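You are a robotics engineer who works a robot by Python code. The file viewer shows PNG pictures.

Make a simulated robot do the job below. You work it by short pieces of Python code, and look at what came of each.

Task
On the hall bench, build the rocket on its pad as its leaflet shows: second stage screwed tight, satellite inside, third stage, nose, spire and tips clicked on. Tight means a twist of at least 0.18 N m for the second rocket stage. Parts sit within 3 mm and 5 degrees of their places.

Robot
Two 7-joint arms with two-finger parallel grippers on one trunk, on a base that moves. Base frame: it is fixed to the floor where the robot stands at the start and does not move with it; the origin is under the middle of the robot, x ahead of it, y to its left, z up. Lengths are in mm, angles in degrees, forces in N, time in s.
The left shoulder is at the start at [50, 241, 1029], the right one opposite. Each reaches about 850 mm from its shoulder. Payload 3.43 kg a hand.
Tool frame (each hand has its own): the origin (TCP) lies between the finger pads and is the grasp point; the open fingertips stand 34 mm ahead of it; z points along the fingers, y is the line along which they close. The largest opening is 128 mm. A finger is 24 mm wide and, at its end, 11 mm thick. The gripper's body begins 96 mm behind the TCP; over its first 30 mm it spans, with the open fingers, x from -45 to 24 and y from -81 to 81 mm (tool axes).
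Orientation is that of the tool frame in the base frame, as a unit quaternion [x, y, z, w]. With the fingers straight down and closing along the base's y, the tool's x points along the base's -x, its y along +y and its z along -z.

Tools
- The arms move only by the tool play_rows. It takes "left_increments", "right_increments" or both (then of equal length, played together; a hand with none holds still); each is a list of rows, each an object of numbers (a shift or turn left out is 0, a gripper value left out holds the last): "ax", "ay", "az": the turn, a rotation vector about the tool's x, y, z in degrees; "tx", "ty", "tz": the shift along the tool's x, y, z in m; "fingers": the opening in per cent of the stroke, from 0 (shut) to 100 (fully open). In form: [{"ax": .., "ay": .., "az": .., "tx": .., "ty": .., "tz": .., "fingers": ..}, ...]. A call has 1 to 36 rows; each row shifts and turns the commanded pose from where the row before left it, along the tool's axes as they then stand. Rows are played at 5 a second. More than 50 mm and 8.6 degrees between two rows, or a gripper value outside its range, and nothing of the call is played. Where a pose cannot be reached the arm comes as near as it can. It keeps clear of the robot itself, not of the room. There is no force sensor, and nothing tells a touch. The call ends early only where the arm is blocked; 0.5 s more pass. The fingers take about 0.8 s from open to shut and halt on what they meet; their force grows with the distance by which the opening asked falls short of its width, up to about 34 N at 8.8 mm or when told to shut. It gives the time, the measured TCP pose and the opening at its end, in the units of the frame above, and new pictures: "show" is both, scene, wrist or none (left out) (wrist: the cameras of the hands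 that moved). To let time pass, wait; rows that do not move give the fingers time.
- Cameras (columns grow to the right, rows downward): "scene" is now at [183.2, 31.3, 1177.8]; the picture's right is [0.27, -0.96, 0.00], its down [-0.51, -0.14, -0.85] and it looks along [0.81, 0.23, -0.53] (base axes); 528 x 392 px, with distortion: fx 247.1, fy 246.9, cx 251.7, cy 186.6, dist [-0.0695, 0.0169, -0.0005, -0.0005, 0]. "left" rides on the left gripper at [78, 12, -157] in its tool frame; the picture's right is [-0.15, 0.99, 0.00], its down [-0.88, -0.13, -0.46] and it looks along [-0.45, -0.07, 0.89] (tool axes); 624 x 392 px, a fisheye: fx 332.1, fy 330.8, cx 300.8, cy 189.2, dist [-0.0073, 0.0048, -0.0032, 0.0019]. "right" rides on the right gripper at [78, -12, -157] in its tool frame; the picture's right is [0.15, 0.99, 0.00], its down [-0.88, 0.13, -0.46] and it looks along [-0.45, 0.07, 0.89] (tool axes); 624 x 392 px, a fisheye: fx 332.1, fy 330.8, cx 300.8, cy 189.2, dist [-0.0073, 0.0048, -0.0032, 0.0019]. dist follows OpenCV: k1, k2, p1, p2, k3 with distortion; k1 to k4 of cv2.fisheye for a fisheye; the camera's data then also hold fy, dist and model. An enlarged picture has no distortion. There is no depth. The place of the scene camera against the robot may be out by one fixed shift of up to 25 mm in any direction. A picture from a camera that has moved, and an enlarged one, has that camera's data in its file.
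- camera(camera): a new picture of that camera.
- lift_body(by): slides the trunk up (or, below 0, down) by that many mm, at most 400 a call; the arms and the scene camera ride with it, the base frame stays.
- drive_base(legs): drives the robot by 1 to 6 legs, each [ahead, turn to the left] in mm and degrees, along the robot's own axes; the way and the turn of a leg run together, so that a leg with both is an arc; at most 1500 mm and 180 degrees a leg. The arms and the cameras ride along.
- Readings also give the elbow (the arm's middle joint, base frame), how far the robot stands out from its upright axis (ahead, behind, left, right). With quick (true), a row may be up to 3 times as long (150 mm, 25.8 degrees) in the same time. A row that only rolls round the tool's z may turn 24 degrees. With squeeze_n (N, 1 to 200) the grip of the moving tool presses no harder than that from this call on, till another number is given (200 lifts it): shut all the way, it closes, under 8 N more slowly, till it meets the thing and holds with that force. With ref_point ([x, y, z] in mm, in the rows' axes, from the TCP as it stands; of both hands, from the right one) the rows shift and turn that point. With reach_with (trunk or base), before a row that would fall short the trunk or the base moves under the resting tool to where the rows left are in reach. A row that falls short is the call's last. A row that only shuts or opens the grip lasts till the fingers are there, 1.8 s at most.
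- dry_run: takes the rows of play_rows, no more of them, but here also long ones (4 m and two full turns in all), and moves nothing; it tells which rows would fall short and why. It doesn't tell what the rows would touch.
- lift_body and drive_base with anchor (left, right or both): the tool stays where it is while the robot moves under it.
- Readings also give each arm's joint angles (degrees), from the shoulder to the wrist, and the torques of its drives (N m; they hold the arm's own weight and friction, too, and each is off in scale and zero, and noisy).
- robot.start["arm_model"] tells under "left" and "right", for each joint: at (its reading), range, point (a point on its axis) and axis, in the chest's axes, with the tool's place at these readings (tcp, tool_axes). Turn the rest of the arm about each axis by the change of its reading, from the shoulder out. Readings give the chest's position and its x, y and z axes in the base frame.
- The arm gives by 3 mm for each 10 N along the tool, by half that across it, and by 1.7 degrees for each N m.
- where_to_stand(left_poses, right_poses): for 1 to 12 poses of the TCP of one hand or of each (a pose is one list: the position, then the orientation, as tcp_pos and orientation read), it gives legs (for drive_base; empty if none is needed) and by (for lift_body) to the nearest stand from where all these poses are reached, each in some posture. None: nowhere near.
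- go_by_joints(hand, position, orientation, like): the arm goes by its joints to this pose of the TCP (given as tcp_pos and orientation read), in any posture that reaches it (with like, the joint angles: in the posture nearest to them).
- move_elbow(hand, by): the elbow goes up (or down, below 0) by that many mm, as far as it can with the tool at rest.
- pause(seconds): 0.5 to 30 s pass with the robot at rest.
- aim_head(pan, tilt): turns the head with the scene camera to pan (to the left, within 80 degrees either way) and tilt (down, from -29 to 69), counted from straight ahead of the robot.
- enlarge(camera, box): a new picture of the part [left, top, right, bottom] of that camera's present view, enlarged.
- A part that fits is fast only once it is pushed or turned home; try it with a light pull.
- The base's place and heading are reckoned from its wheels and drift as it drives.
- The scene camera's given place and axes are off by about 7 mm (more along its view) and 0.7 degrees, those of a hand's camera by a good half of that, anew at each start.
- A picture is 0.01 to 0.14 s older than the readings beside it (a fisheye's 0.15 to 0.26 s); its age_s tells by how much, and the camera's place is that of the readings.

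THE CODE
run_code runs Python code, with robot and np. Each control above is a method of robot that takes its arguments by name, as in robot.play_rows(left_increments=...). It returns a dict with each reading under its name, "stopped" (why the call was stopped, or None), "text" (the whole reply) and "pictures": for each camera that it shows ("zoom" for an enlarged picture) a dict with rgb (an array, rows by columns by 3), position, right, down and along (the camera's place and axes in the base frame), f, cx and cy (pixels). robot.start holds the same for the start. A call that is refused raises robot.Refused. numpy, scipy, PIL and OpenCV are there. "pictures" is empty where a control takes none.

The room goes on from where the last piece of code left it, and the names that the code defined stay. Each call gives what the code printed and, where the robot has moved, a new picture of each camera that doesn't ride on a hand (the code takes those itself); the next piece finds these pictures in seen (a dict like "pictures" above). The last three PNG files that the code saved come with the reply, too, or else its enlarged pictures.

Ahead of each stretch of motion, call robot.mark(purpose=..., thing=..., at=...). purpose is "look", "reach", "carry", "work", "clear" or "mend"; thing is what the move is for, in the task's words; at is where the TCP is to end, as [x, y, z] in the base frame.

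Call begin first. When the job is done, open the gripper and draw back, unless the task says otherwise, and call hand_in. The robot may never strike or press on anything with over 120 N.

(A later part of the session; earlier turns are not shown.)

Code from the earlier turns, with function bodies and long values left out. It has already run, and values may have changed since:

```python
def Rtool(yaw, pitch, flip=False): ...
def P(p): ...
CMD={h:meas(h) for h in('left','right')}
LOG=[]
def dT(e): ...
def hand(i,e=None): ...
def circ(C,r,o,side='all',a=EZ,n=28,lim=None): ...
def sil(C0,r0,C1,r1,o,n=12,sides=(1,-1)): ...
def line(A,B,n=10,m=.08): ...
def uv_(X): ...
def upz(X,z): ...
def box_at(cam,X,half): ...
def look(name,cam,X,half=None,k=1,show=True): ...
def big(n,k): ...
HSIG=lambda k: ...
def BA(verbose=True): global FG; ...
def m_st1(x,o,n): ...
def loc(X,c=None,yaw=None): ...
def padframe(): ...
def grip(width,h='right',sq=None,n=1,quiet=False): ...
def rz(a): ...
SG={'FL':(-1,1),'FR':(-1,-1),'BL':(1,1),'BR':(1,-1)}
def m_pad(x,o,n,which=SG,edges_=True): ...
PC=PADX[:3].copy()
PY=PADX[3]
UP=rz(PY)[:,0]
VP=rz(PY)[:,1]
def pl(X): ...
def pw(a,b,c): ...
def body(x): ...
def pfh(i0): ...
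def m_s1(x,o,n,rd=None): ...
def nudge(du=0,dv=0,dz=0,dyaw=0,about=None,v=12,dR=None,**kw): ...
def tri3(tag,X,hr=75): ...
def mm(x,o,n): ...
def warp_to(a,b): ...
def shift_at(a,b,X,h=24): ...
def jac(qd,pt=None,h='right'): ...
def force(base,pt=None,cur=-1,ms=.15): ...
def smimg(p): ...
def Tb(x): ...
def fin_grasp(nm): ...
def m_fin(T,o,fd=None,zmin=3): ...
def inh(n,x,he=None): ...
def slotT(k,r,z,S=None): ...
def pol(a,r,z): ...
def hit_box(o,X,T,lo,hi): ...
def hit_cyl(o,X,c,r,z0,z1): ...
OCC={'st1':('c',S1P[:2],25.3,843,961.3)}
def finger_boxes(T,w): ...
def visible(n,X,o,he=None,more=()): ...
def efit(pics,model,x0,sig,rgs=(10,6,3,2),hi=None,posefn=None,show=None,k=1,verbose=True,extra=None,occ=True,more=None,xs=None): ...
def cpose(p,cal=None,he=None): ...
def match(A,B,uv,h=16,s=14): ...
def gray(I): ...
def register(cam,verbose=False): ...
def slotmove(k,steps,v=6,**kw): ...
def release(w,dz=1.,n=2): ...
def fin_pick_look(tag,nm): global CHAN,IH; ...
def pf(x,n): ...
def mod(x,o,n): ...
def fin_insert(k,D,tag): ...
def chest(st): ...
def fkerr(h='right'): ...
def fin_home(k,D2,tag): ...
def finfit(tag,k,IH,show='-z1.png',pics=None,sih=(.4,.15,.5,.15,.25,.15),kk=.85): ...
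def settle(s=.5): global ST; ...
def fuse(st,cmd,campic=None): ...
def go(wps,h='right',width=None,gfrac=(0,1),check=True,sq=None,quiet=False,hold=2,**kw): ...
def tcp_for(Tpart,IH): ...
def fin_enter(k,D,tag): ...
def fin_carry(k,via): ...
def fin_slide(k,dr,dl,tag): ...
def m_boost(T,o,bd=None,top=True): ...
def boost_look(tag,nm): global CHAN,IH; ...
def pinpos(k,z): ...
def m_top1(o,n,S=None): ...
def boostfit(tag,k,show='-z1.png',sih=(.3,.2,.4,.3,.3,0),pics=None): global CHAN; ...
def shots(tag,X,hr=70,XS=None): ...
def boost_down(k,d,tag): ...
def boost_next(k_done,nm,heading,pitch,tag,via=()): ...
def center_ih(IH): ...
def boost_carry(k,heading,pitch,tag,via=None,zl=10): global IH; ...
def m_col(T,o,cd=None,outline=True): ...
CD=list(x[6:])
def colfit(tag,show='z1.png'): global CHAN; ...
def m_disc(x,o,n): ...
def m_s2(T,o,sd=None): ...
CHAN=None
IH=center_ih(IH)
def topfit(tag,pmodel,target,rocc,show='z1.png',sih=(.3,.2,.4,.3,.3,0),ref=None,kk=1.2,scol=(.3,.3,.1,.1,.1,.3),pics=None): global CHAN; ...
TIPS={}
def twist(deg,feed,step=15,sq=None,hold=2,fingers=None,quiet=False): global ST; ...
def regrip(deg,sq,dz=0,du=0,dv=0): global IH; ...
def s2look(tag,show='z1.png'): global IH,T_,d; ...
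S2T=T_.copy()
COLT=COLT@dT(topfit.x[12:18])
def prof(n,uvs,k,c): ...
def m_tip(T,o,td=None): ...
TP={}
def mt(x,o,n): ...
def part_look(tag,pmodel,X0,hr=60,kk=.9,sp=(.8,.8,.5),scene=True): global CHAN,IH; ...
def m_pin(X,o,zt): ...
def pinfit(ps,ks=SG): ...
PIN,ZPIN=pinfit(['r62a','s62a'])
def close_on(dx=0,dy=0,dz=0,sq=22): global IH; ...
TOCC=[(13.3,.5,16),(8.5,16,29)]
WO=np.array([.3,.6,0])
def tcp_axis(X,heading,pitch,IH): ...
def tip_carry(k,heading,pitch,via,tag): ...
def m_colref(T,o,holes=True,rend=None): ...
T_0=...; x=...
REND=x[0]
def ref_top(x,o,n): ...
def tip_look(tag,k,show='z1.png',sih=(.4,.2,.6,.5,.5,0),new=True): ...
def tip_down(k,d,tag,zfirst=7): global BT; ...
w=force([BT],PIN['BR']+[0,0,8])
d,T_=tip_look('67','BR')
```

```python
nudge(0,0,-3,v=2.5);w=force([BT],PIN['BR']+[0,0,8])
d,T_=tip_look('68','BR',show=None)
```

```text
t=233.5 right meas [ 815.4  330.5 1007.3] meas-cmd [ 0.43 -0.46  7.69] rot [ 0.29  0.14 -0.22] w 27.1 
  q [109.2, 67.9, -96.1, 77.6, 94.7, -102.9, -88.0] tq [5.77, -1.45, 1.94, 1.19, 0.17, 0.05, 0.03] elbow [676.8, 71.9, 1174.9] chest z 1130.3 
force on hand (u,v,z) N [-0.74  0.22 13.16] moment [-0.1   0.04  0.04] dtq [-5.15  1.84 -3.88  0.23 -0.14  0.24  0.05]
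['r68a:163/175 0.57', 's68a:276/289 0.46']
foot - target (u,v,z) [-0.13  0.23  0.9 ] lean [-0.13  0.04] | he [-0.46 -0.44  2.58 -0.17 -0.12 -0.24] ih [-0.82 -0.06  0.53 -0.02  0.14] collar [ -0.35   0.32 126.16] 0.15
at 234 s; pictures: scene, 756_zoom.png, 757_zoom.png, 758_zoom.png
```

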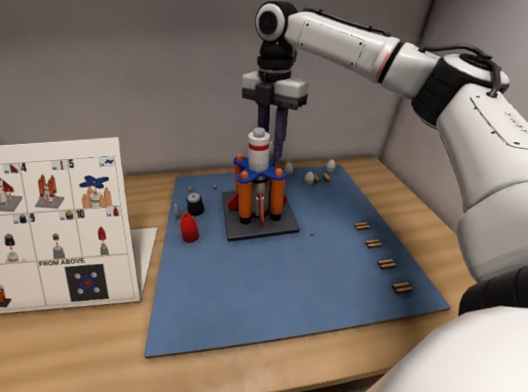

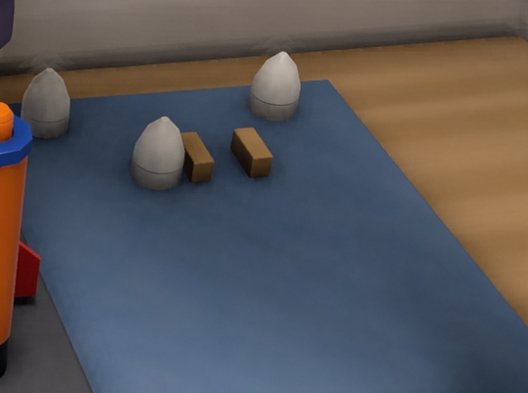

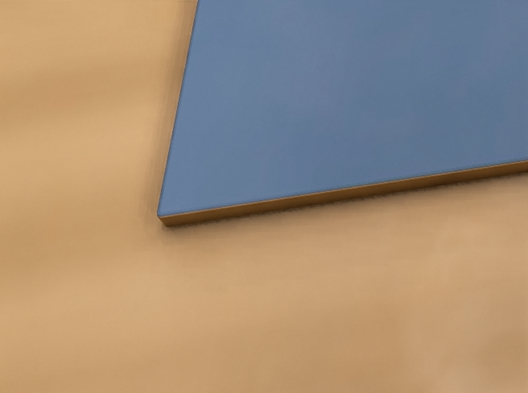

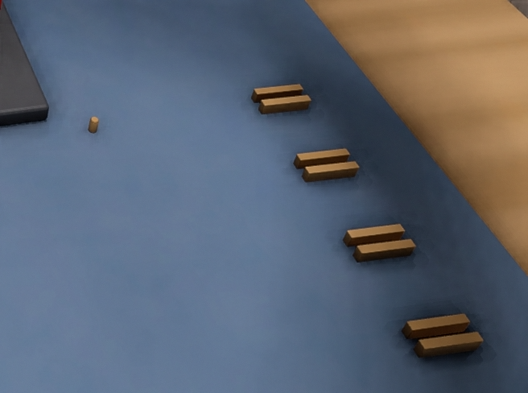

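```python
nudge(0,0,9.3,v=4);w=force([BT],PIN['BR']+[0,0,8])
d,T_=tip_look('69','BR')
```

```text
t=234.8 right meas [ 815.4  330.3 1006.5] meas-cmd [ 0.43 -0.66 -2.41] rot [-0.02  0.33 -0.22] w 27.1 
  q [109.3, 67.9, -95.9, 77.6, 94.7, -103.4, -88.0] tq [11.94, -2.27, 6.53, 0.72, -0.2, -0.3, 0.04] elbow [676.8, 71.9, 1174.9] chest z 1129.8 
force on hand (u,v,z) N [-0.8   1.77 -2.53] moment [-0.03  0.07  0.05] dtq [ 1.02  1.02  0.71 -0.24 -0.51 -0.11  0.06]
['r69a:154/163 0.55', 's69a:244/289 0.56']
foot - target (u,v,z) [-0.02 -0.11  1.07] lean [0.11 0.4 ] | he [-0.27 -0.03  0.55 -0.24 -0.03 -0.28] ih [-0.77 -0.06  0.4   0.    0.3 ] collar [ -0.35   0.09 126.19] 0.12
at 235 s; pictures: scene, z1.png
```

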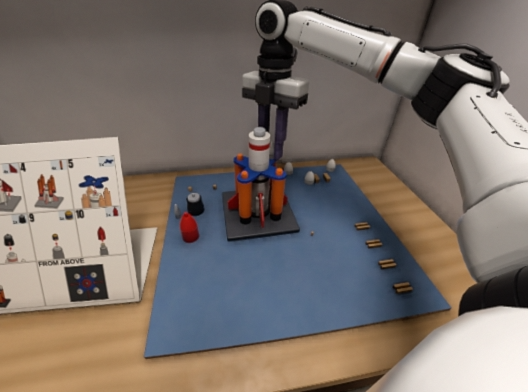

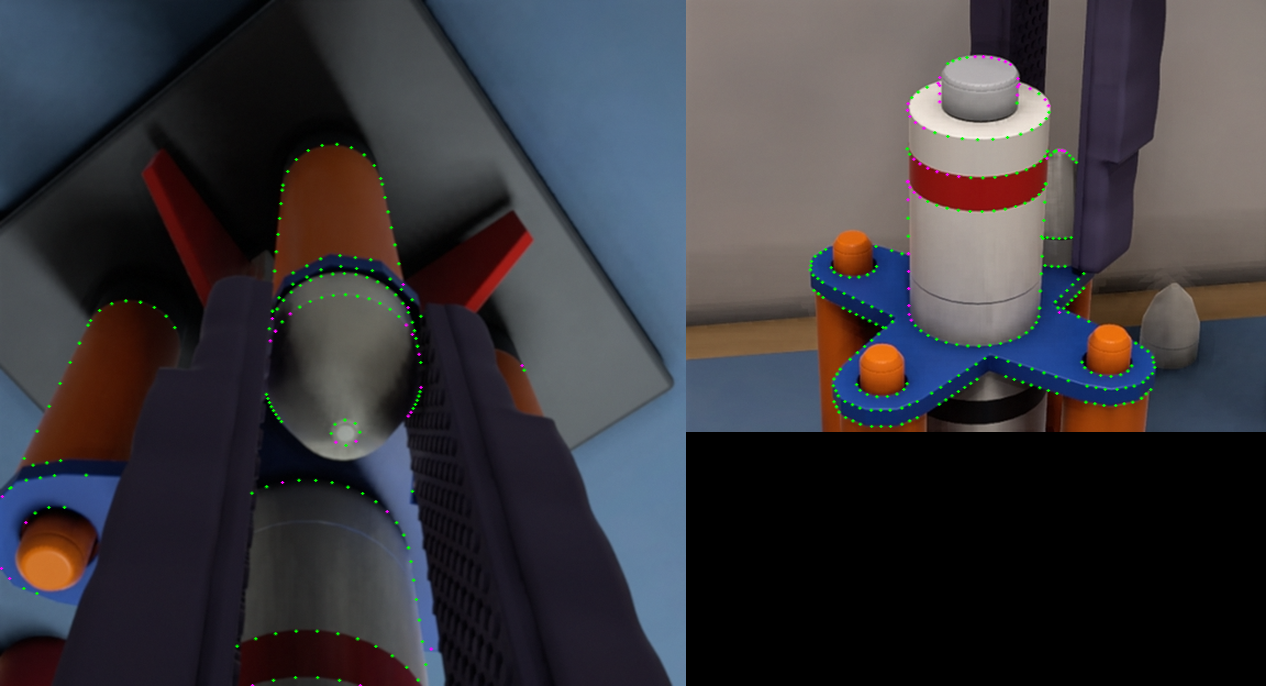

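```python
def tip_leave(k):
    TIPS[k]=1;OCC['tip'+k]=('c',PIN[k][:2],13.3,970.5,986);OCC['tipu'+k]=('c',PIN[k][:2],8.5,986,999)
    p,Rm=CMD['right'];out=(PIN[k]-pw(0,0,126.1))/52;robot.mark(purpose='clear',thing='tip',at=list(p+out*45+[0,0,20]))
    nudge(0,0,-1.8,hold=0,quiet=True,nmin=1);grip(44,quiet=True);return p+out*45+[0,0,20]
q1=tip_leave('BR')
g=TP['B']+[0,0,36.5]+VP*1.0-WO;Rg=Rtool(PY+90,90);robot.mark(purpose='reach',thing='tip',at=list(g))
go([(q1,None),(upz(g,960),Rg),(g,None)],blend=14)
part_look('70',m_tip,TP['B'])
```

```text
t=239.2 right meas [927.3 219.7 867.6] meas-cmd [-0.78 -1.09  0.8 ] rot [-0.29 -0.21 -0.34] w 44.1 
  q [93.9, 72.3, -101.9, 54.5, 95.5, -84.0, -71.1] tq [10.9, 0.99, 4.92, 1.27, 0.2, -0.14, 0.05] elbow [676.6, 54.6, 1133.9] chest z 1129.3 
['r70a:45/58 0.51', 's70a:34/34 0.45']
foot in hand [-0.53 -1.05 38.96] axis [ 0.01  0.   -1.  ] pos [ 107.81 -176.78  -13.07] he [ 0.19 -0.27  1.57 -0.07  0.04 -0.  ]
at 239 s; pictures: scene, z1.png
```

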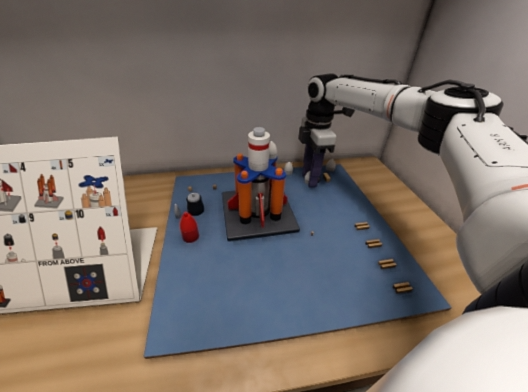

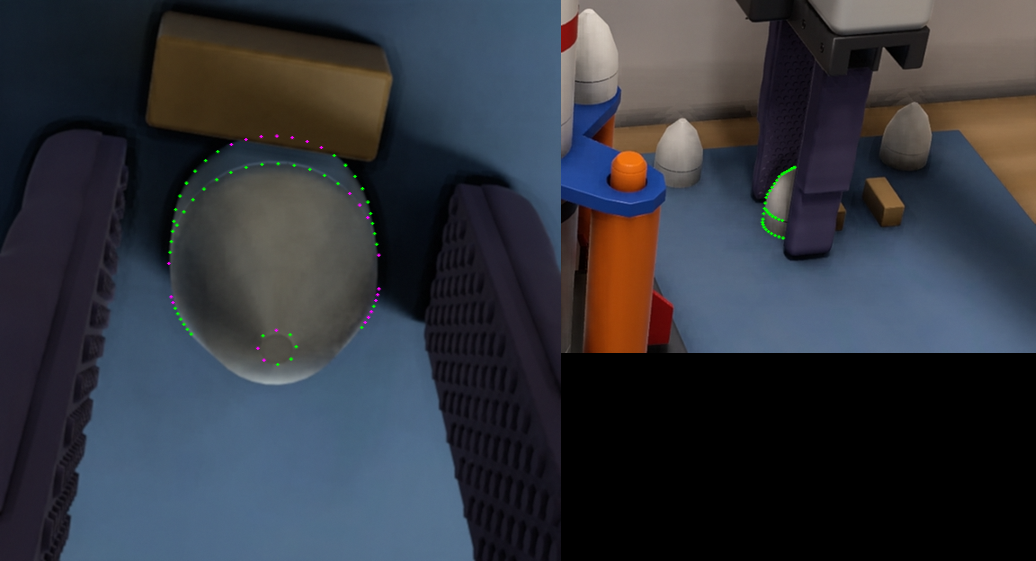

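```python
close_on(0,-.8,-1.,sq=200)
d,T_=tip_carry('BL',229,90,[(pw(108,-110,1025-PC[2]),Rtool(135,90)),(pw(98,-10,1034-PC[2]),Rtool(185,90)),(pw(75,40,1034-PC[2]),Rtool(220,90))],'71')
```

```text
t=240.1 right meas [926.9 221.  866.6] meas-cmd [-1.94 -0.05  0.8 ] rot [-0.23 -0.12 -0.34] w 26.2 
  q [93.6, 72.1, -101.9, 54.0, 95.7, -83.8, -71.3] tq [10.21, 0.72, 4.92, 1.32, 0.18, -0.07, 0.02] elbow [675.6, 55.4, 1133.3] chest z 1129.3 
t=245.2 right meas [ 793.1  400.5 1022. ] meas-cmd [ 0.26  0.75 -0.27] rot [-0.13  0.19 -0.23] w 26.2 
  q [108.2, 57.0, -94.1, 71.9, 95.9, -103.5, -157.7] tq [13.23, -1.23, 5.68, 1.14, 0.2, -0.05, 0.04] elbow [681.3, 130.7, 1183.2] chest z 1128.0 
['r71a:149/163 0.49', 's71a:282/293 0.48']
foot - target (u,v,z) [ 1.64  0.15 14.48] lean [ 0.64 -0.02] | he [ 0.16  0.41 -0.15  0.01 -0.01 -0.08] ih [-0.01 -0.09 -0.08 -0.35 -0.39] collar [ -0.43   0.35 126.12] 0.28
at 245 s; pictures: scene, z1.png
```

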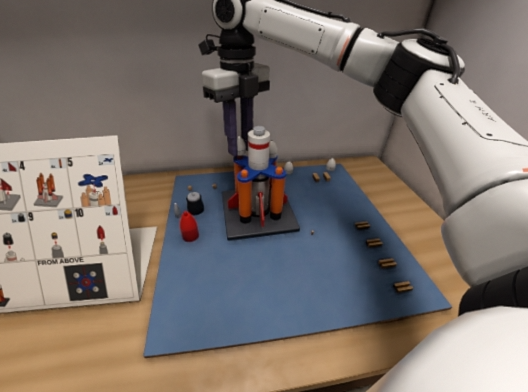

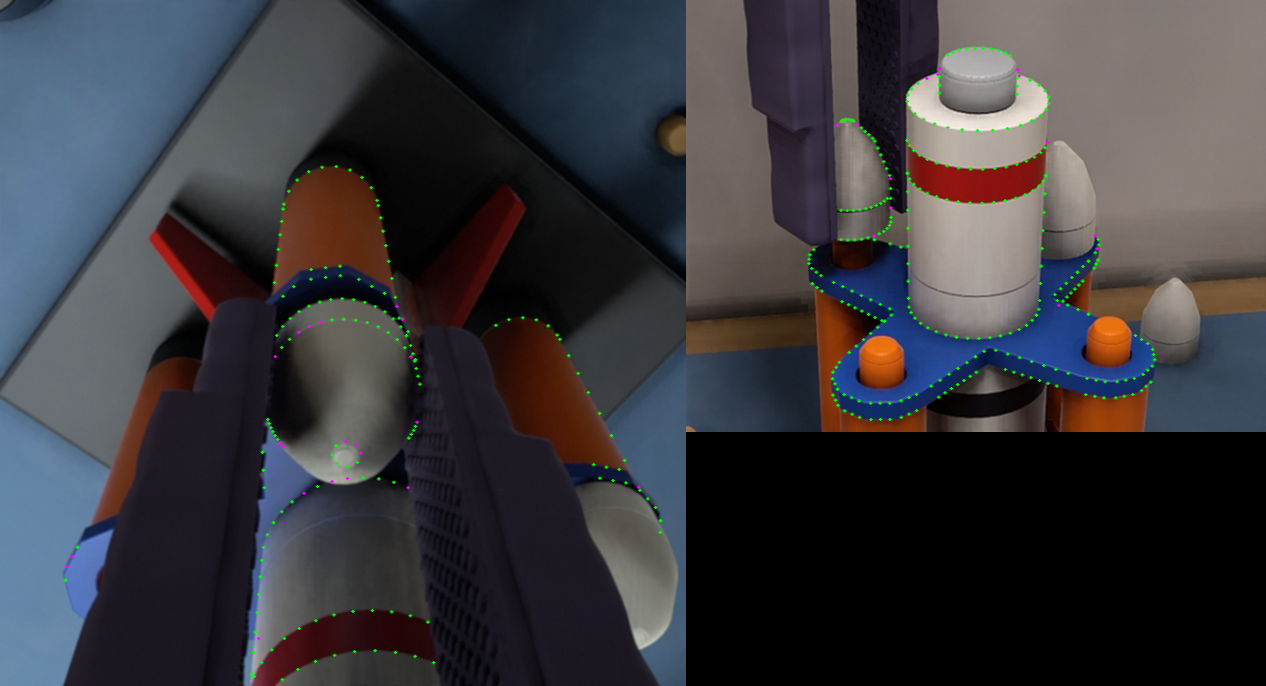

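```python
def tip_set(k,d,tag):
    w=tip_down(k,d,tag)
    if w[2]>4.5: print('BLOCKED');return False
    robot.mark(purpose='work',thing='tip',at=list(CMD['right'][0]-[0,0,6]))
    nudge(0,0,-13,v=3);w=force([BT],PIN[k]+[0,0,8]);d,T_=tip_look(tag,k,show=None)
    if d[2]>1.8: print('NOT HOME');tip_look(tag,k,new=False);return False
    z0=d[2];nudge(0,0,z0+6+2.3,v=4);w=force([BT],PIN[k]+[0,0,8]);d,T_=tip_look(tag+'1',k)
    return d[2]<z0+1.2 and w[2]<-1
ok=tip_set('BL',d,'72');print(ok)
```

```text
force on hand (u,v,z) N [ 0.41 -0.22  2.24] moment [0.06 0.02 0.01] dtq [-1.38 -0.24 -0.37  0.18  0.04 -0.09  0.02]
t=248.0 right meas [ 791.4  398.8 1007.9] meas-cmd [ 0.06 -0.28  6.12] rot [ 0.11 -0.07 -0.33] w 26.2 
  q [107.9, 58.0, -96.1, 73.9, 96.4, -101.0, -157.0] tq [7.98, -1.36, 2.63, 1.65, 0.63, -0.04, 0.03] elbow [681.0, 128.2, 1182.0] chest z 1127.6 
force on hand (u,v,z) N [ 1.01 -1.1  11.03] moment [ 0.01 -0.04 -0.  ] dtq [-5.25 -0.13 -3.05  0.51  0.43  0.01 -0.01]
['r72a:138/155 0.59', 's72a:262/283 0.63']
foot - target (u,v,z) [-0.3   0.1   0.71] lean [-0.37 -0.05] | he [-0.3   0.7   1.53 -0.04 -0.03 -0.2 ] ih [-0.06 -0.03  0.25  0.04  0.21] collar [ -0.49   0.44 126.1 ] 0.42
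t=249.3 right meas [ 791.1  397.5 1009.1] meas-cmd [-0.24 -1.58 -1.7 ] rot [-0.29  0.25 -0.23] w 26.2 
  q [108.1, 57.9, -95.9, 73.6, 96.5, -101.7, -157.1] tq [15.58, -2.72, 7.49, 0.73, 0.22, 0.27, 0.03] elbow [679.6, 125.8, 1183.4] chest z 1127.9 
force on hand (u,v,z) N [-0.89 -1.43 -5.14] moment [ 0.09 -0.05 -0.01] dtq [ 2.35 -1.49  1.81 -0.41  0.02  0.32 -0.01]
['r721a:110/133 0.49', 's721a:128/199 0.65']
foot - target (u,v,z) [ 0.04 -0.82  1.29] lean [1.06 0.31] | he [ 0.74  1.11 -1.66 -0.14  0.07 -0.35] ih [-0.12 -0.05  0.48 -0.31 -0.63] collar [ -0.55   0.16 126.11] 0.03
True
at 249 s; pictures: scene, z1.png
```

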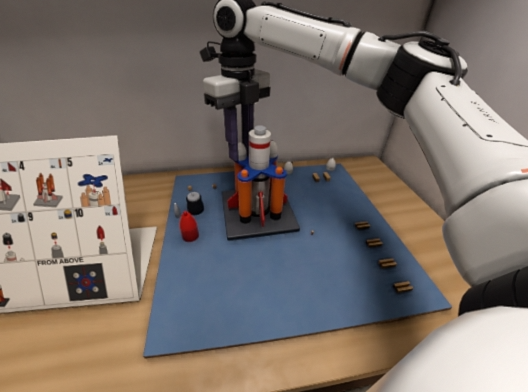

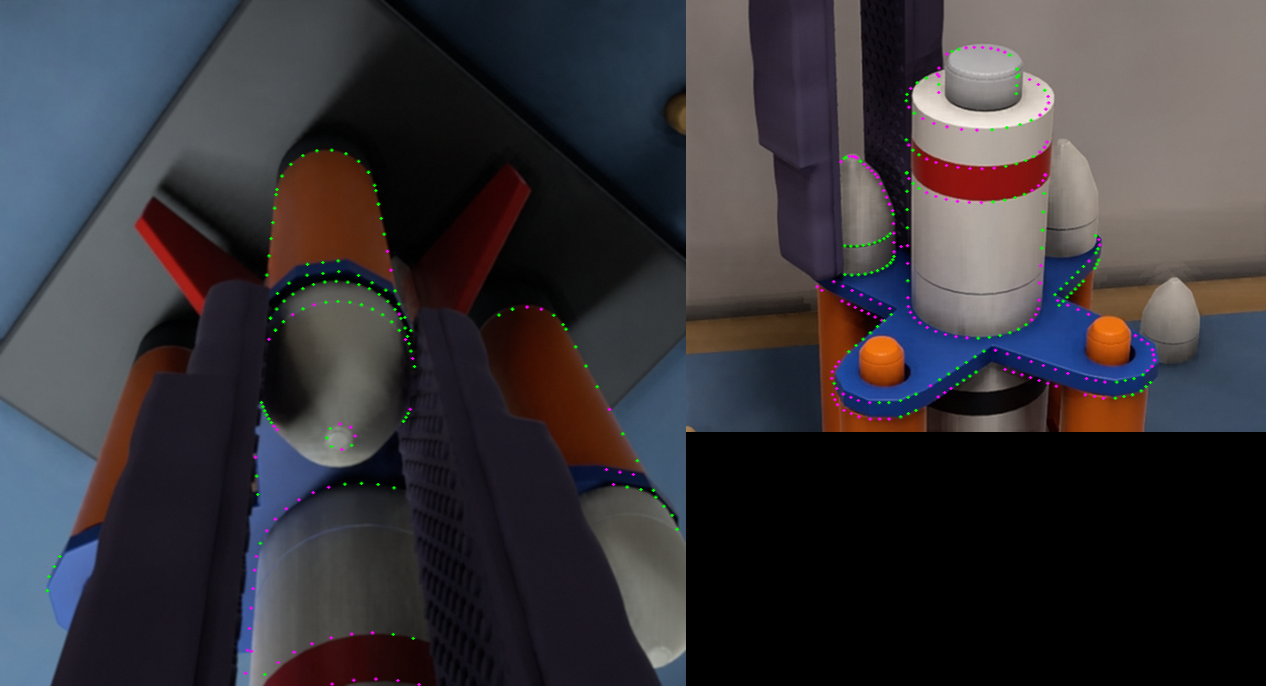

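```python
def low_grasp(X,heading,pitch,h):
    Rg=Rtool(heading,pitch);return np.array(X)+[0,0,h]-Rg[:,2]*34-WO,Rg
nudge(0,0,-.7,hold=0,quiet=True,nmin=1);q1=tip_leave('BL')
g,Rg=low_grasp(TP['A'],15,75,5.);robot.mark(purpose='reach',thing='tip',at=list(g))
go([(q1,None),(pw(103,15,1035-PC[2]),Rtool(160,90)),(pw(115,-60,1020-PC[2]),Rtool(85,85)),(g+[0,0,70],Rg),(g,None)],blend=10,w=8)
part_look('73',m_tip,TP['A'])
```

```text
t=258.2 right meas [960.4 280.6 868.4] meas-cmd [-0.65 -1.02  0.06] rot [-0.23  0.02 -0.08] w 43.9 
  q [92.3, 70.2, -100.7, 60.4, 86.7, -70.4, 32.6] tq [10.62, 0.84, 5.32, 0.92, 0.2, 0.2, -0.01] elbow [680.4, 67.8, 1129.2] chest z 1130.9 
['r73a:52/59 0.56', 's73a:62/63 0.40']
foot in hand [ 1.73  1.68 40.01] axis [-0.26 -0.   -0.97] pos [ 167.31 -129.3   -12.7 ] he [ 0.12 -0.28  1.03  0.08 -0.   -0.  ]
at 258 s; pictures: scene, z1.png
```

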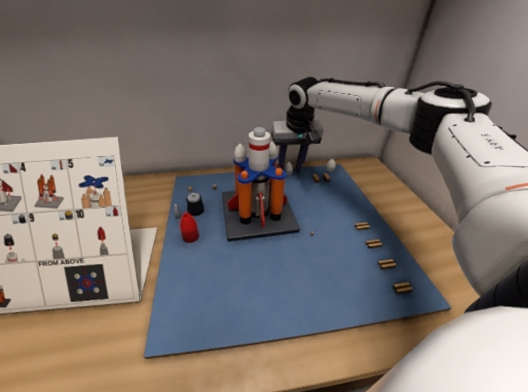

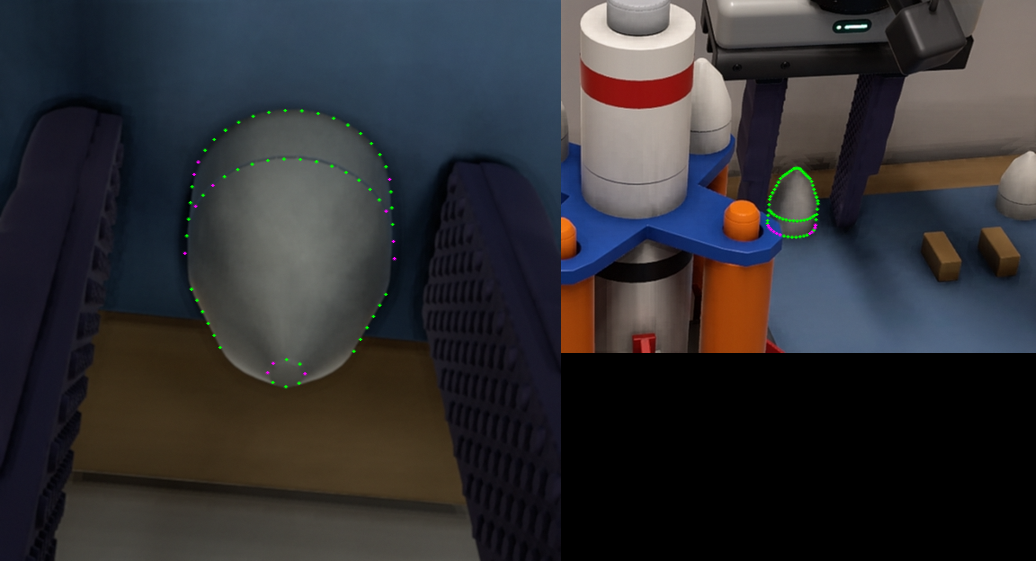

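```python
close_on(0,1.3,-.5,sq=200)
R75=Rtool(15,75)
d,T_=tip_carry('FL',PY-45,75,[(pw(140,-135,1025-PC[2]),None),(pw(-40,-125,1034-PC[2]),None),(pw(-100,-40,1034-PC[2]),Rtool(10,75)),(pw(-85,35,1034-PC[2]),Rtool(-15,75))],'74')
```

```text
t=259.3 right meas [960.  280.  868.1] meas-cmd [-0.72 -2.88  0.26] rot [-0.23  0.02 -0.08] w 26.8 
  q [92.2, 70.2, -100.7, 60.7, 86.7, -70.3, 32.9] tq [11.25, 0.87, 5.5, 0.75, 0.16, 0.12, -0.01] elbow [680.4, 67.8, 1129.2] chest z 1130.9 
t=264.4 right meas [ 716.   377.3 1021.3] meas-cmd [ 0.8  -2.59 -1.62] rot [-0.01  0.13 -0.21] w 26.8 
  q [114.8, 59.8, -99.8, 100.7, 91.4, -107.2, 120.2] tq [11.82, -1.49, 5.93, 0.71, 0.01, -0.28, 0.03] elbow [675.4, 112.0, 1194.9] chest z 1128.0 
['r74a:141/185 0.55', 's74a:107/177 0.70']
foot - target (u,v,z) [ 0.46 -0.66 13.34] lean [ 0.72 -0.19] | he [-1.12  1.14 -1.11 -0.27 -0.05  0.02] ih [ 0.16 -0.08  0.04 -0.08  0.78] collar [ -0.34   0.19 126.16] 0.22
at 264 s; pictures: scene, z1.png
```

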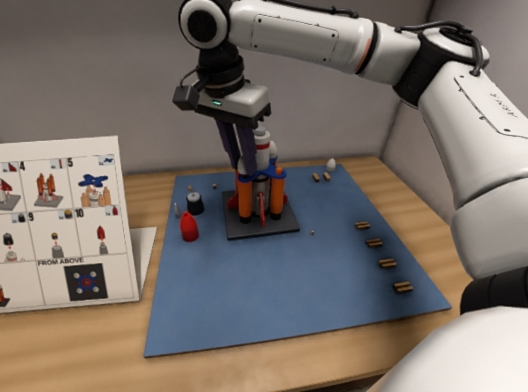

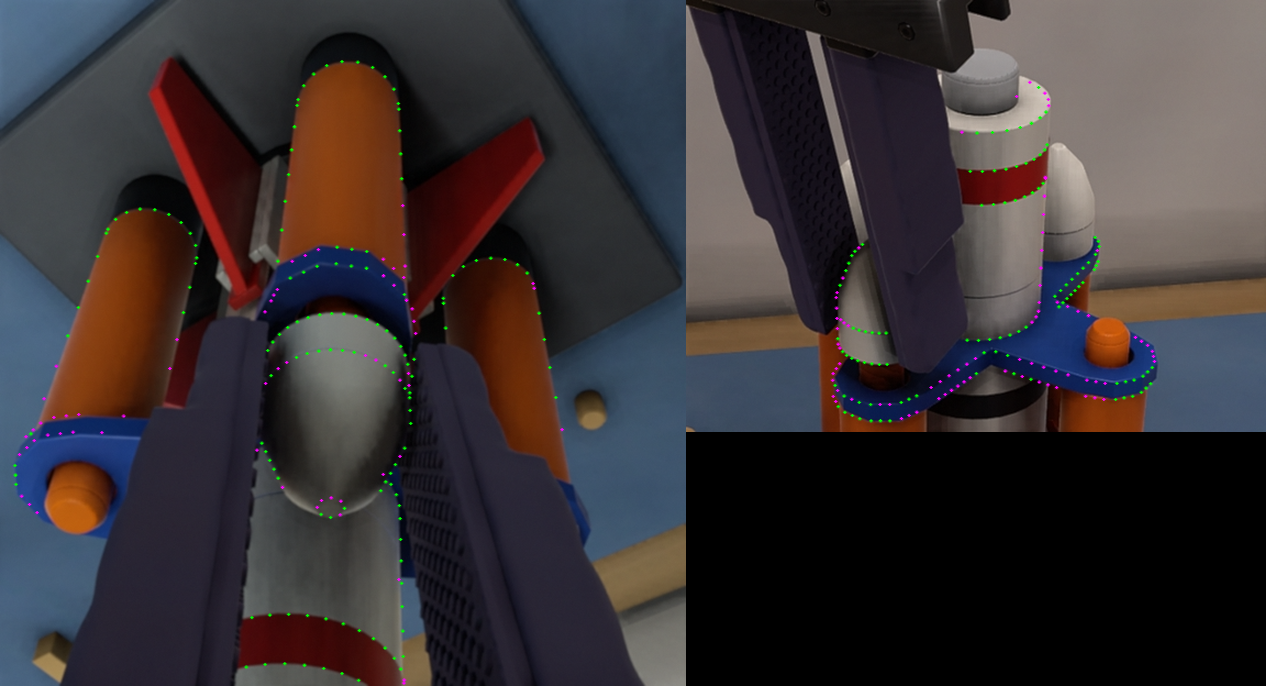

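```python
def tipfit(tag,k,show='z1.png',pin=True):
    global CHAN,COLT
    CHAN=None;pics=['r%sa'%tag,'s%sa'%tag];hp=P(pics[0])['hp']
    def Tf(x): return hand(hp,x[:6])@IH@dT(x[6:12])
    def pn(x): return PIN[k]+UP*x[21]+VP*x[22]
    def mod(x,o,n):
        Ts=S2T.copy();Ts[:3,3]+=x[18:21];cs=m_tip(Tf(x),o)+m_colref(COLT@dT(x[12:18]),o,False)+m_s2(Ts,o)
        if P(n)['cam']=='right':
            for j in SG: cs+=[circ(pinpos(j,21.5),13.9,o,'near',n=10)]
        cs+=sil(pinpos(k,60),13.9,pn(x)-[0,0,8],13.9,o,n=8)
        if pin: cs+=sil(pn(x)+[0,0,1],6.95,pn(x)+[0,0,7],6.95,o,n=6)
        return cs
    def more(x,n): T=Tf(x);return [('c',T[:3,3]+T[:3,2]*(a+b)/2,r,T[2,3]+a,T[2,3]+b) for r,a,b in TOCC]
    x=efit(pics,mod,np.zeros(23),[1.,1.,1.,.2,.2,.2,.4,.2,.6,.4,.4,0,.6,.6,.3,.3,.3,.8,.7,.7,.3,.7,.7],rgs=(16,11,7,5,3,2),hi=0,show=show,k=1.1,verbose=1,more=more)
    T=Tf(x);d=pl(T[:3,3])-pl(pn(x));tilt=np.degrees([T[:3,2]@UP,T[:3,2]@VP]);Tc=COLT@dT(x[12:18])
    print('foot - pin (u,v,z)',d,'lean',tilt,'| he',x[:6],'ih',x[6:11],'collar',pl(Tc[:3,3]),x[15:18],'s2',x[18:21],'pin',x[21:]);tipfit.Tc=Tc;return d,T
def tip_look(tag,k,show='z1.png',new=True):
    if new: look('r%sa'%tag,'right',PIN[k]+[0,0,10],95,show=False);look('s%sa'%tag,'scene',pw(0,0,160),show=False);register('scene')
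    return tipfit(tag,k,show)
d,T_=tip_look('74','FL',new=False)
```

```text
['r74a:156/170 0.48', 's74a:192/199 0.42']
foot - pin (u,v,z) [ 0.63 -1.07 13.58] lean [ 0.29 -0.  ] | he [-0.83  0.65 -0.83 -0.1   0.04 -0.03] ih [ 0.08 -0.08  0.03 -0.02  0.18] collar [ -0.19  -0.4  126.11] [ 0.05 -0.06  1.18] s2 [ 0.18 -0.61  0.19] pin [-0.14  0.04]
at 264 s; pictures: z1.png
```

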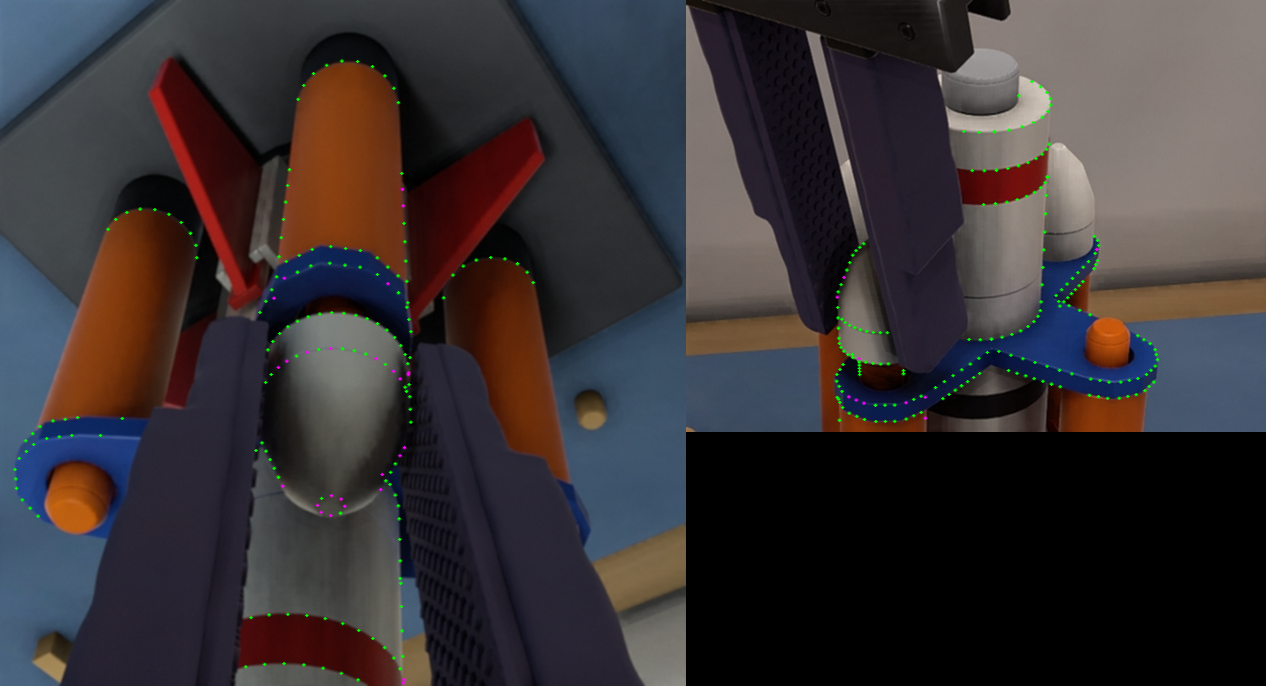

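```python
COLT=tipfit.Tc
def tip_down(k,d,tag,zfirst=7):
    global BT
    BT=len(LOG)-1;p,Rm=CMD['right'];p1=p-UP*d[0]-VP*d[1]
    go([(p1-[0,0,max(.2,d[2]-13)],None),(p1-[0,0,d[2]-zfirst],None)],v=3,check=False,blend=1,hold=1,quiet=True);return force([BT],PIN[k]+[0,0,8])
def tip_set(k,d,tag):
    w=tip_down(k,d,tag)
    if w[2]>4.5: print('BLOCKED');return False
    robot.mark(purpose='work',thing='tip',at=list(CMD['right'][0]-[0,0,6]))
    nudge(0,0,-13,v=3);w=force([BT],PIN[k]+[0,0,8]);d,T_=tip_look(tag,k,show=None)
    if d[2]>1.8: print('NOT HOME');tip_look(tag,k,new=False);return False
    z0=d[2];nudge(0,0,z0+6+1.6,v=4);w=force([BT],PIN[k]+[0,0,8]);d,T_=tip_look(tag+'1',k)
    return d[2]<z0+1.2 and w[2]<-1
ok=tip_set('FL',d,'75');print(ok)
```

```text
force on hand (u,v,z) N [-0.68 -0.8   1.1 ] moment [ 0.08 -0.14  0.06] dtq [-0.85 -0.87 -0.14 -0.67  0.09  0.13  0.01]
t=267.3 right meas [ 713.5  381.3 1007.5] meas-cmd [-0.76  0.6   4.16] rot [-0.25 -0.39 -0.21] w 26.8 
  q [113.1, 59.9, -100.1, 101.5, 90.2, -105.6, 121.1] tq [8.17, -1.8, 3.83, 0.97, 0.71, 0.55, 0.02] elbow [678.0, 113.4, 1191.3] chest z 1128.0 
force on hand (u,v,z) N [-0.18 -2.03  9.07] moment [ 0.01 -0.09  0.01] dtq [-3.65 -0.31 -2.1   0.26  0.7   0.83 -0.01]
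['r75a:144/160 0.54', 's75a:157/164 0.47']
foot - pin (u,v,z) [-0.22  0.11  0.28] lean [-0.37  0.34] | he [-0.76  0.06  0.94 -0.1  -0.11 -0.02] ih [-0.08 -0.11  0.35  0.04 -0.07] collar [  0.33   0.19 126.1 ] [ 0.09  0.13 -0.83] s2 [0.18 0.27 0.29] pin [0.27 1.15]
t=268.7 right meas [ 713.7  381.8 1008. ] meas-cmd [-0.56  1.1  -3.22] rot [-0.38  0.1  -0.14] w 26.8 
  q [113.1, 59.8, -99.9, 101.3, 90.6, -105.9, 120.9] tq [13.47, -1.88, 7.67, 0.27, 0.16, -0.11, -0.01] elbow [679.0, 111.1, 1191.0] chest z 1128.3 
force on hand (u,v,z) N [ 0.43 -1.2  -4.48] moment [-0.09 -0.16 -0.  ] dtq [ 1.65 -0.39  1.74 -0.44  0.15  0.17 -0.04]
['r751a:123/154 0.48', 's751a:145/158 0.53']
foot - pin (u,v,z) [-0.48  0.41  0.68] lean [0.24 0.19] | he [-0.73  0.56 -1.09 -0.04  0.   -0.07] ih [-0.04 -0.08  0.26  0.    0.04] collar [  0.49   0.71 126.42] [-0.    0.14 -0.5 ] s2 [0.36 0.9  0.45] pin [0.35 1.24]
True
at 269 s; pictures: scene, z1.png
```

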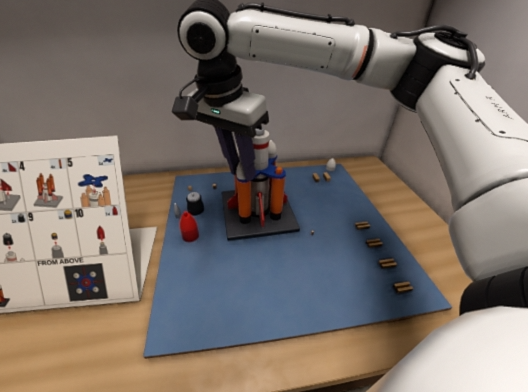

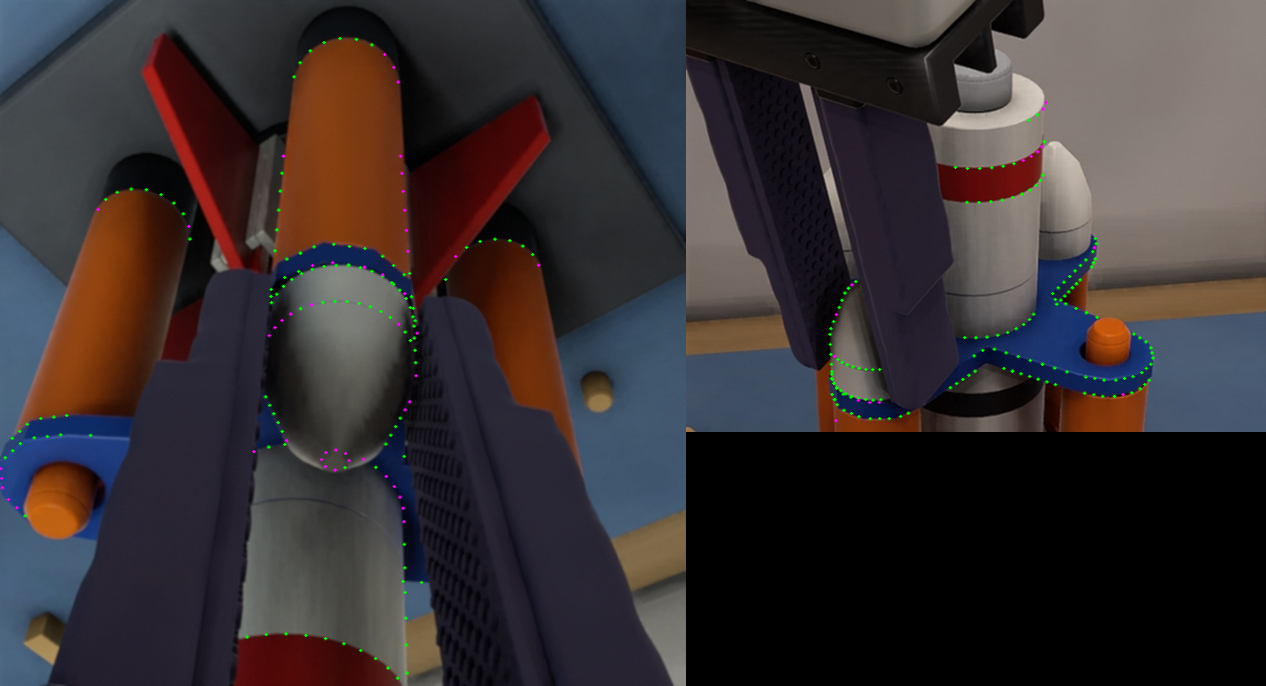

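```python
nudge(0,0,-.7,hold=0,quiet=True,nmin=1);q1=tip_leave('FL')
g,Rg=low_grasp(TP['C'],3,74,5.);robot.mark(purpose='reach',thing='tip',at=list(g))
go([(q1,None),(pw(-105,-20,1030-PC[2]),Rtool(-5,75)),(pw(-60,-150,1020-PC[2]),Rg),(g+[0,0,70],Rg),(g,None)],blend=18)
part_look('76',m_tip,TP['C'],sp=(1.2,1.2,.5))
```

```text
t=274.7 right meas [999.9 148.2 866.6] meas-cmd [-1.32 -0.62 -1.28] rot [-0.17  0.01 -0.13] w 43.6 
  q [99.4, 79.2, -110.6, 53.5, 90.5, -67.8, 28.5] tq [9.01, -0.63, 5.01, 0.7, 0.05, 0.07, 0.07] elbow [666.9, 20.5, 1134.0] chest z 1128.5 
['r76a:48/57 0.60', 's76a:70/71 0.42']
foot in hand [ 2.11  1.8  38.43] axis [-0.28 -0.   -0.96] pos [ 162.67 -269.88  -12.71] he [ 0.41 -1.73  0.6   0.03 -0.01 -0.01]
at 275 s; pictures: scene, z1.png
```

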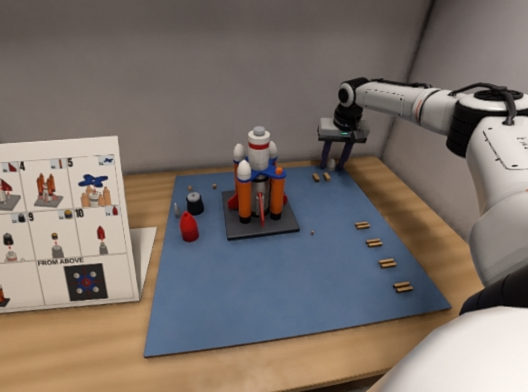

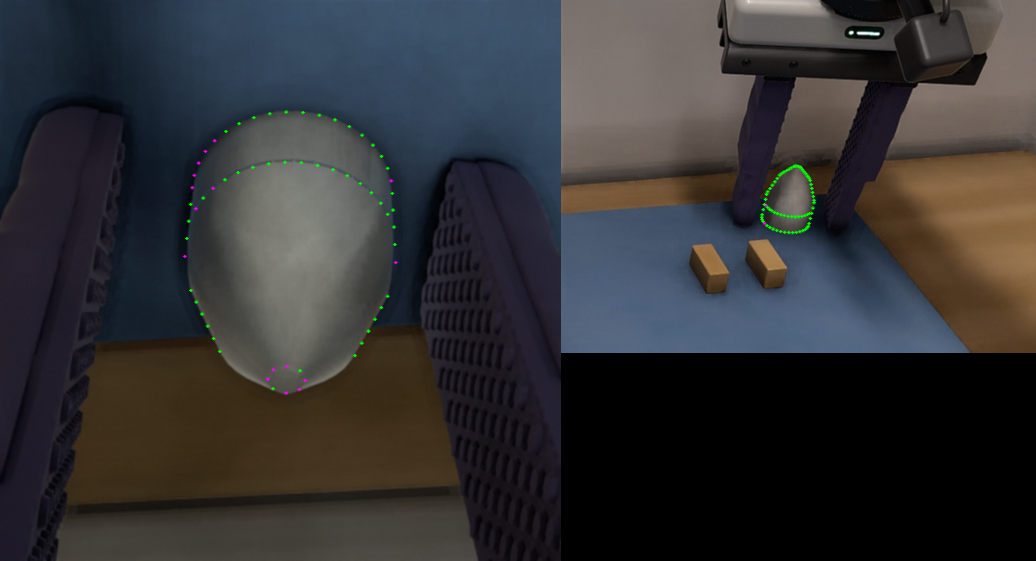

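```python
look('s76p','scene',pw(0,0,160),show=False)
x=efit(['s76p'],lambda x,o,n:m_colref(COLT@dT(x[:6]),o,False)+m_pin(PIN['FR']+UP*x[6]+VP*x[7],o,ZPIN)[:2]+[circ(PIN['FR']+UP*x[6]+VP*x[7]+[0,0,ZPIN-126.1],5,o,'far',n=8,lim=(120,240))],np.zeros(8),[.6,.6,.05,.1,.1,1,.7,.7],rgs=(8,5,3,2),occ=False,verbose=1);print(x)
COLT=COLT@dT(x[:6]);PIN['FR']=PIN['FR']+UP*x[6]+VP*x[7];print(pl(PIN['FR']))
close_on(0,1.5,1.,sq=200)
d,T_=tip_carry('FR',PY+45,74,[(pw(80,-215,1020-PC[2]),Rtool(20,74)),(pw(-45,-105,1034-PC[2]),Rtool(55,74))],'77')
```

```text
['s76p:138/154 0.37']
[ 0.47  0.55 -0.   -0.05  0.04 -0.54  0.34 -0.06]
[-37.46 -36.66 126.1 ]
t=275.8 right meas [1000.2  150.4  867.9] meas-cmd [-0.94  0.08 -0.98] rot [-0.27  0.01 -0.26] w 26.5 
  q [99.5, 79.2, -110.5, 53.6, 90.2, -68.0, 28.7] tq [8.89, -0.72, 5.04, 0.91, 0.15, 0.18, -0.01] elbow [666.9, 20.5, 1134.0] chest z 1128.5 
t=279.5 right meas [ 742.6  300.7 1023.6] meas-cmd [0.34 2.21 0.77] rot [-0.11 -0.03 -0.4 ] w 26.5 
  q [120.3, 88.7, -97.5, 111.1, 94.7, -95.6, 15.5] tq [7.19, -3.8, 5.93, 1.15, 0.12, 0.29, 0.03] elbow [644.9, -27.9, 1139.5] chest z 1128.8 
['r77a:149/163 0.45', 's77a:215/225 0.47']
foot - pin (u,v,z) [ 0.12  1.68 13.88] lean [-0.43  0.47] | he [-1.39  0.08 -1.11 -0.13 -0.21  0.16] ih [ 0.42 -0.06 -0.73 -0.35 -0.09] collar [ -0.18   0.49 126.04] [-0.08  0.1   0.06] s2 [0.1 0.1 0. ] pin [ 0.14 -0.16]
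at 280 s; pictures: scene, z1.png
```

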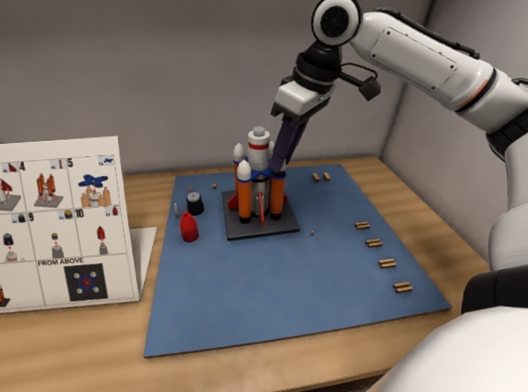

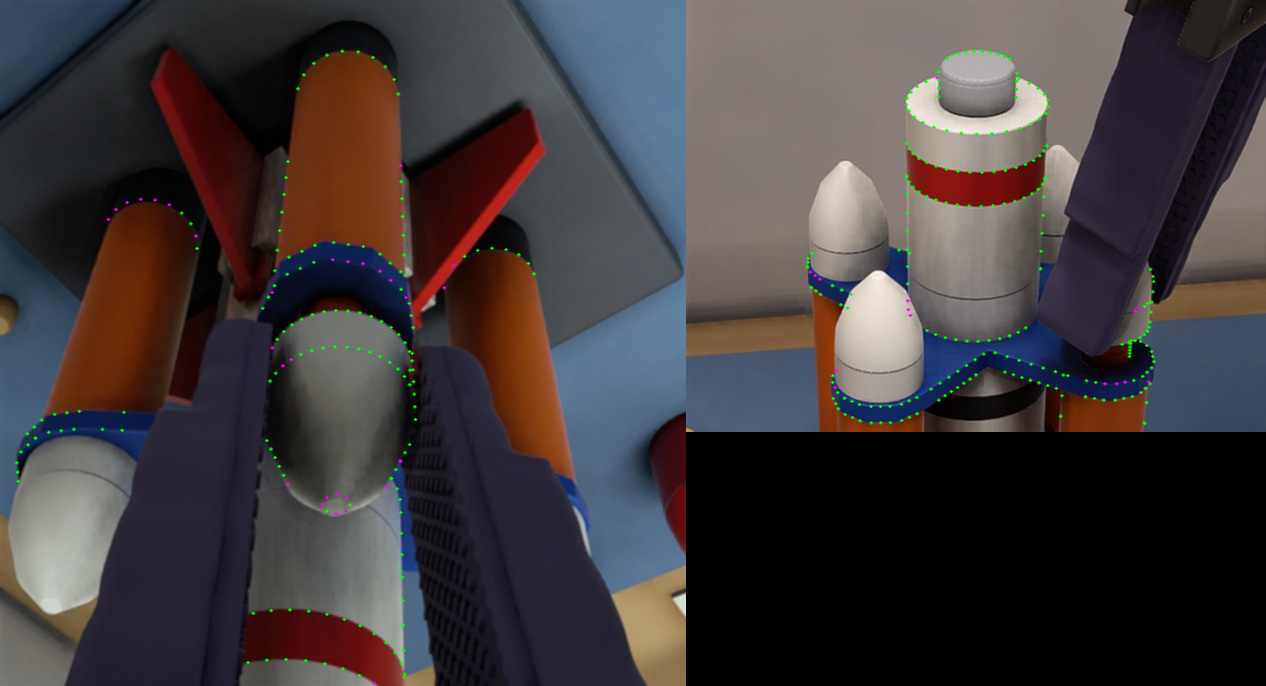

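```python
COLT=tipfit.Tc;d[1]*=.85
ok=tip_set('FR',d,'78');print(ok)
look('s78n','scene',pw(-5,170,20),k=2);look('l78n','left',pw(60,100,10),75,show=False)
```

```text
force on hand (u,v,z) N [-0.2   0.28  2.59] moment [-0.03  0.01 -0.02] dtq [-1.42  0.55 -0.48  0.05 -0.02 -0.18 -0.02]
t=282.3 right meas [ 742.2  298.2 1009.1] meas-cmd [-0.41  1.1   6.15] rot [ 0.56 -0.43 -0.45] w 26.5 
  q [118.6, 90.4, -98.0, 112.7, 93.4, -93.1, 15.1] tq [1.8, -2.34, 1.06, 1.74, 0.44, -0.73, -0.01] elbow [639.1, -36.4, 1134.3] chest z 1128.8 
force on hand (u,v,z) N [ 0.1  -0.04 14.2 ] moment [-0.01  0.01 -0.03] dtq [-5.39  1.46 -4.87  0.59  0.32 -1.02 -0.04]
['r78a:144/159 0.49', 's78a:208/215 0.44']
foot - pin (u,v,z) [-0.2  -0.08  0.6 ] lean [-0.7  -0.01] | he [-1.37 -0.18  1.   -0.19 -0.25  0.01] ih [ 0.4  -0.14 -0.66 -0.03  0.03] collar [ -0.08   0.35 125.96] [-0.02  0.07  0.  ] s2 [ 0.23  0.02 -0.04] pin [0.22 0.04]
t=283.6 right meas [ 742.2  296.4 1009.6] meas-cmd [-0.41 -0.7  -1.56] rot [-0.04 -0.12 -0.51] w 26.5 
  q [118.5, 90.0, -97.7, 112.2, 93.8, -93.9, 15.1] tq [7.03, -4.13, 6.74, 0.84, 0.05, 0.2, 0.0] elbow [640.4, -33.1, 1139.6] chest z 1127.5 
force on hand (u,v,z) N [-0.06  0.59 -1.46] moment [ 0.03 -0.05 -0.03] dtq [-0.16 -0.33  0.81 -0.31 -0.07 -0.09 -0.03]
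['r781a:139/150 0.45', 's781a:201/212 0.47']
foot - pin (u,v,z) [-0.23 -0.09  0.79] lean [0.1  0.13] | he [-1.1   0.3  -0.62 -0.01 -0.19  0.04] ih [ 0.34 -0.14 -0.56  0.21  0.16] collar [ -0.26   0.26 126.17] [0.06 0.06 0.49] s2 [ 0.17 -0.18  0.14] pin [ 0.03 -0.85]
True
at 284 s; pictures: scene, z1.png, s78n.png
```

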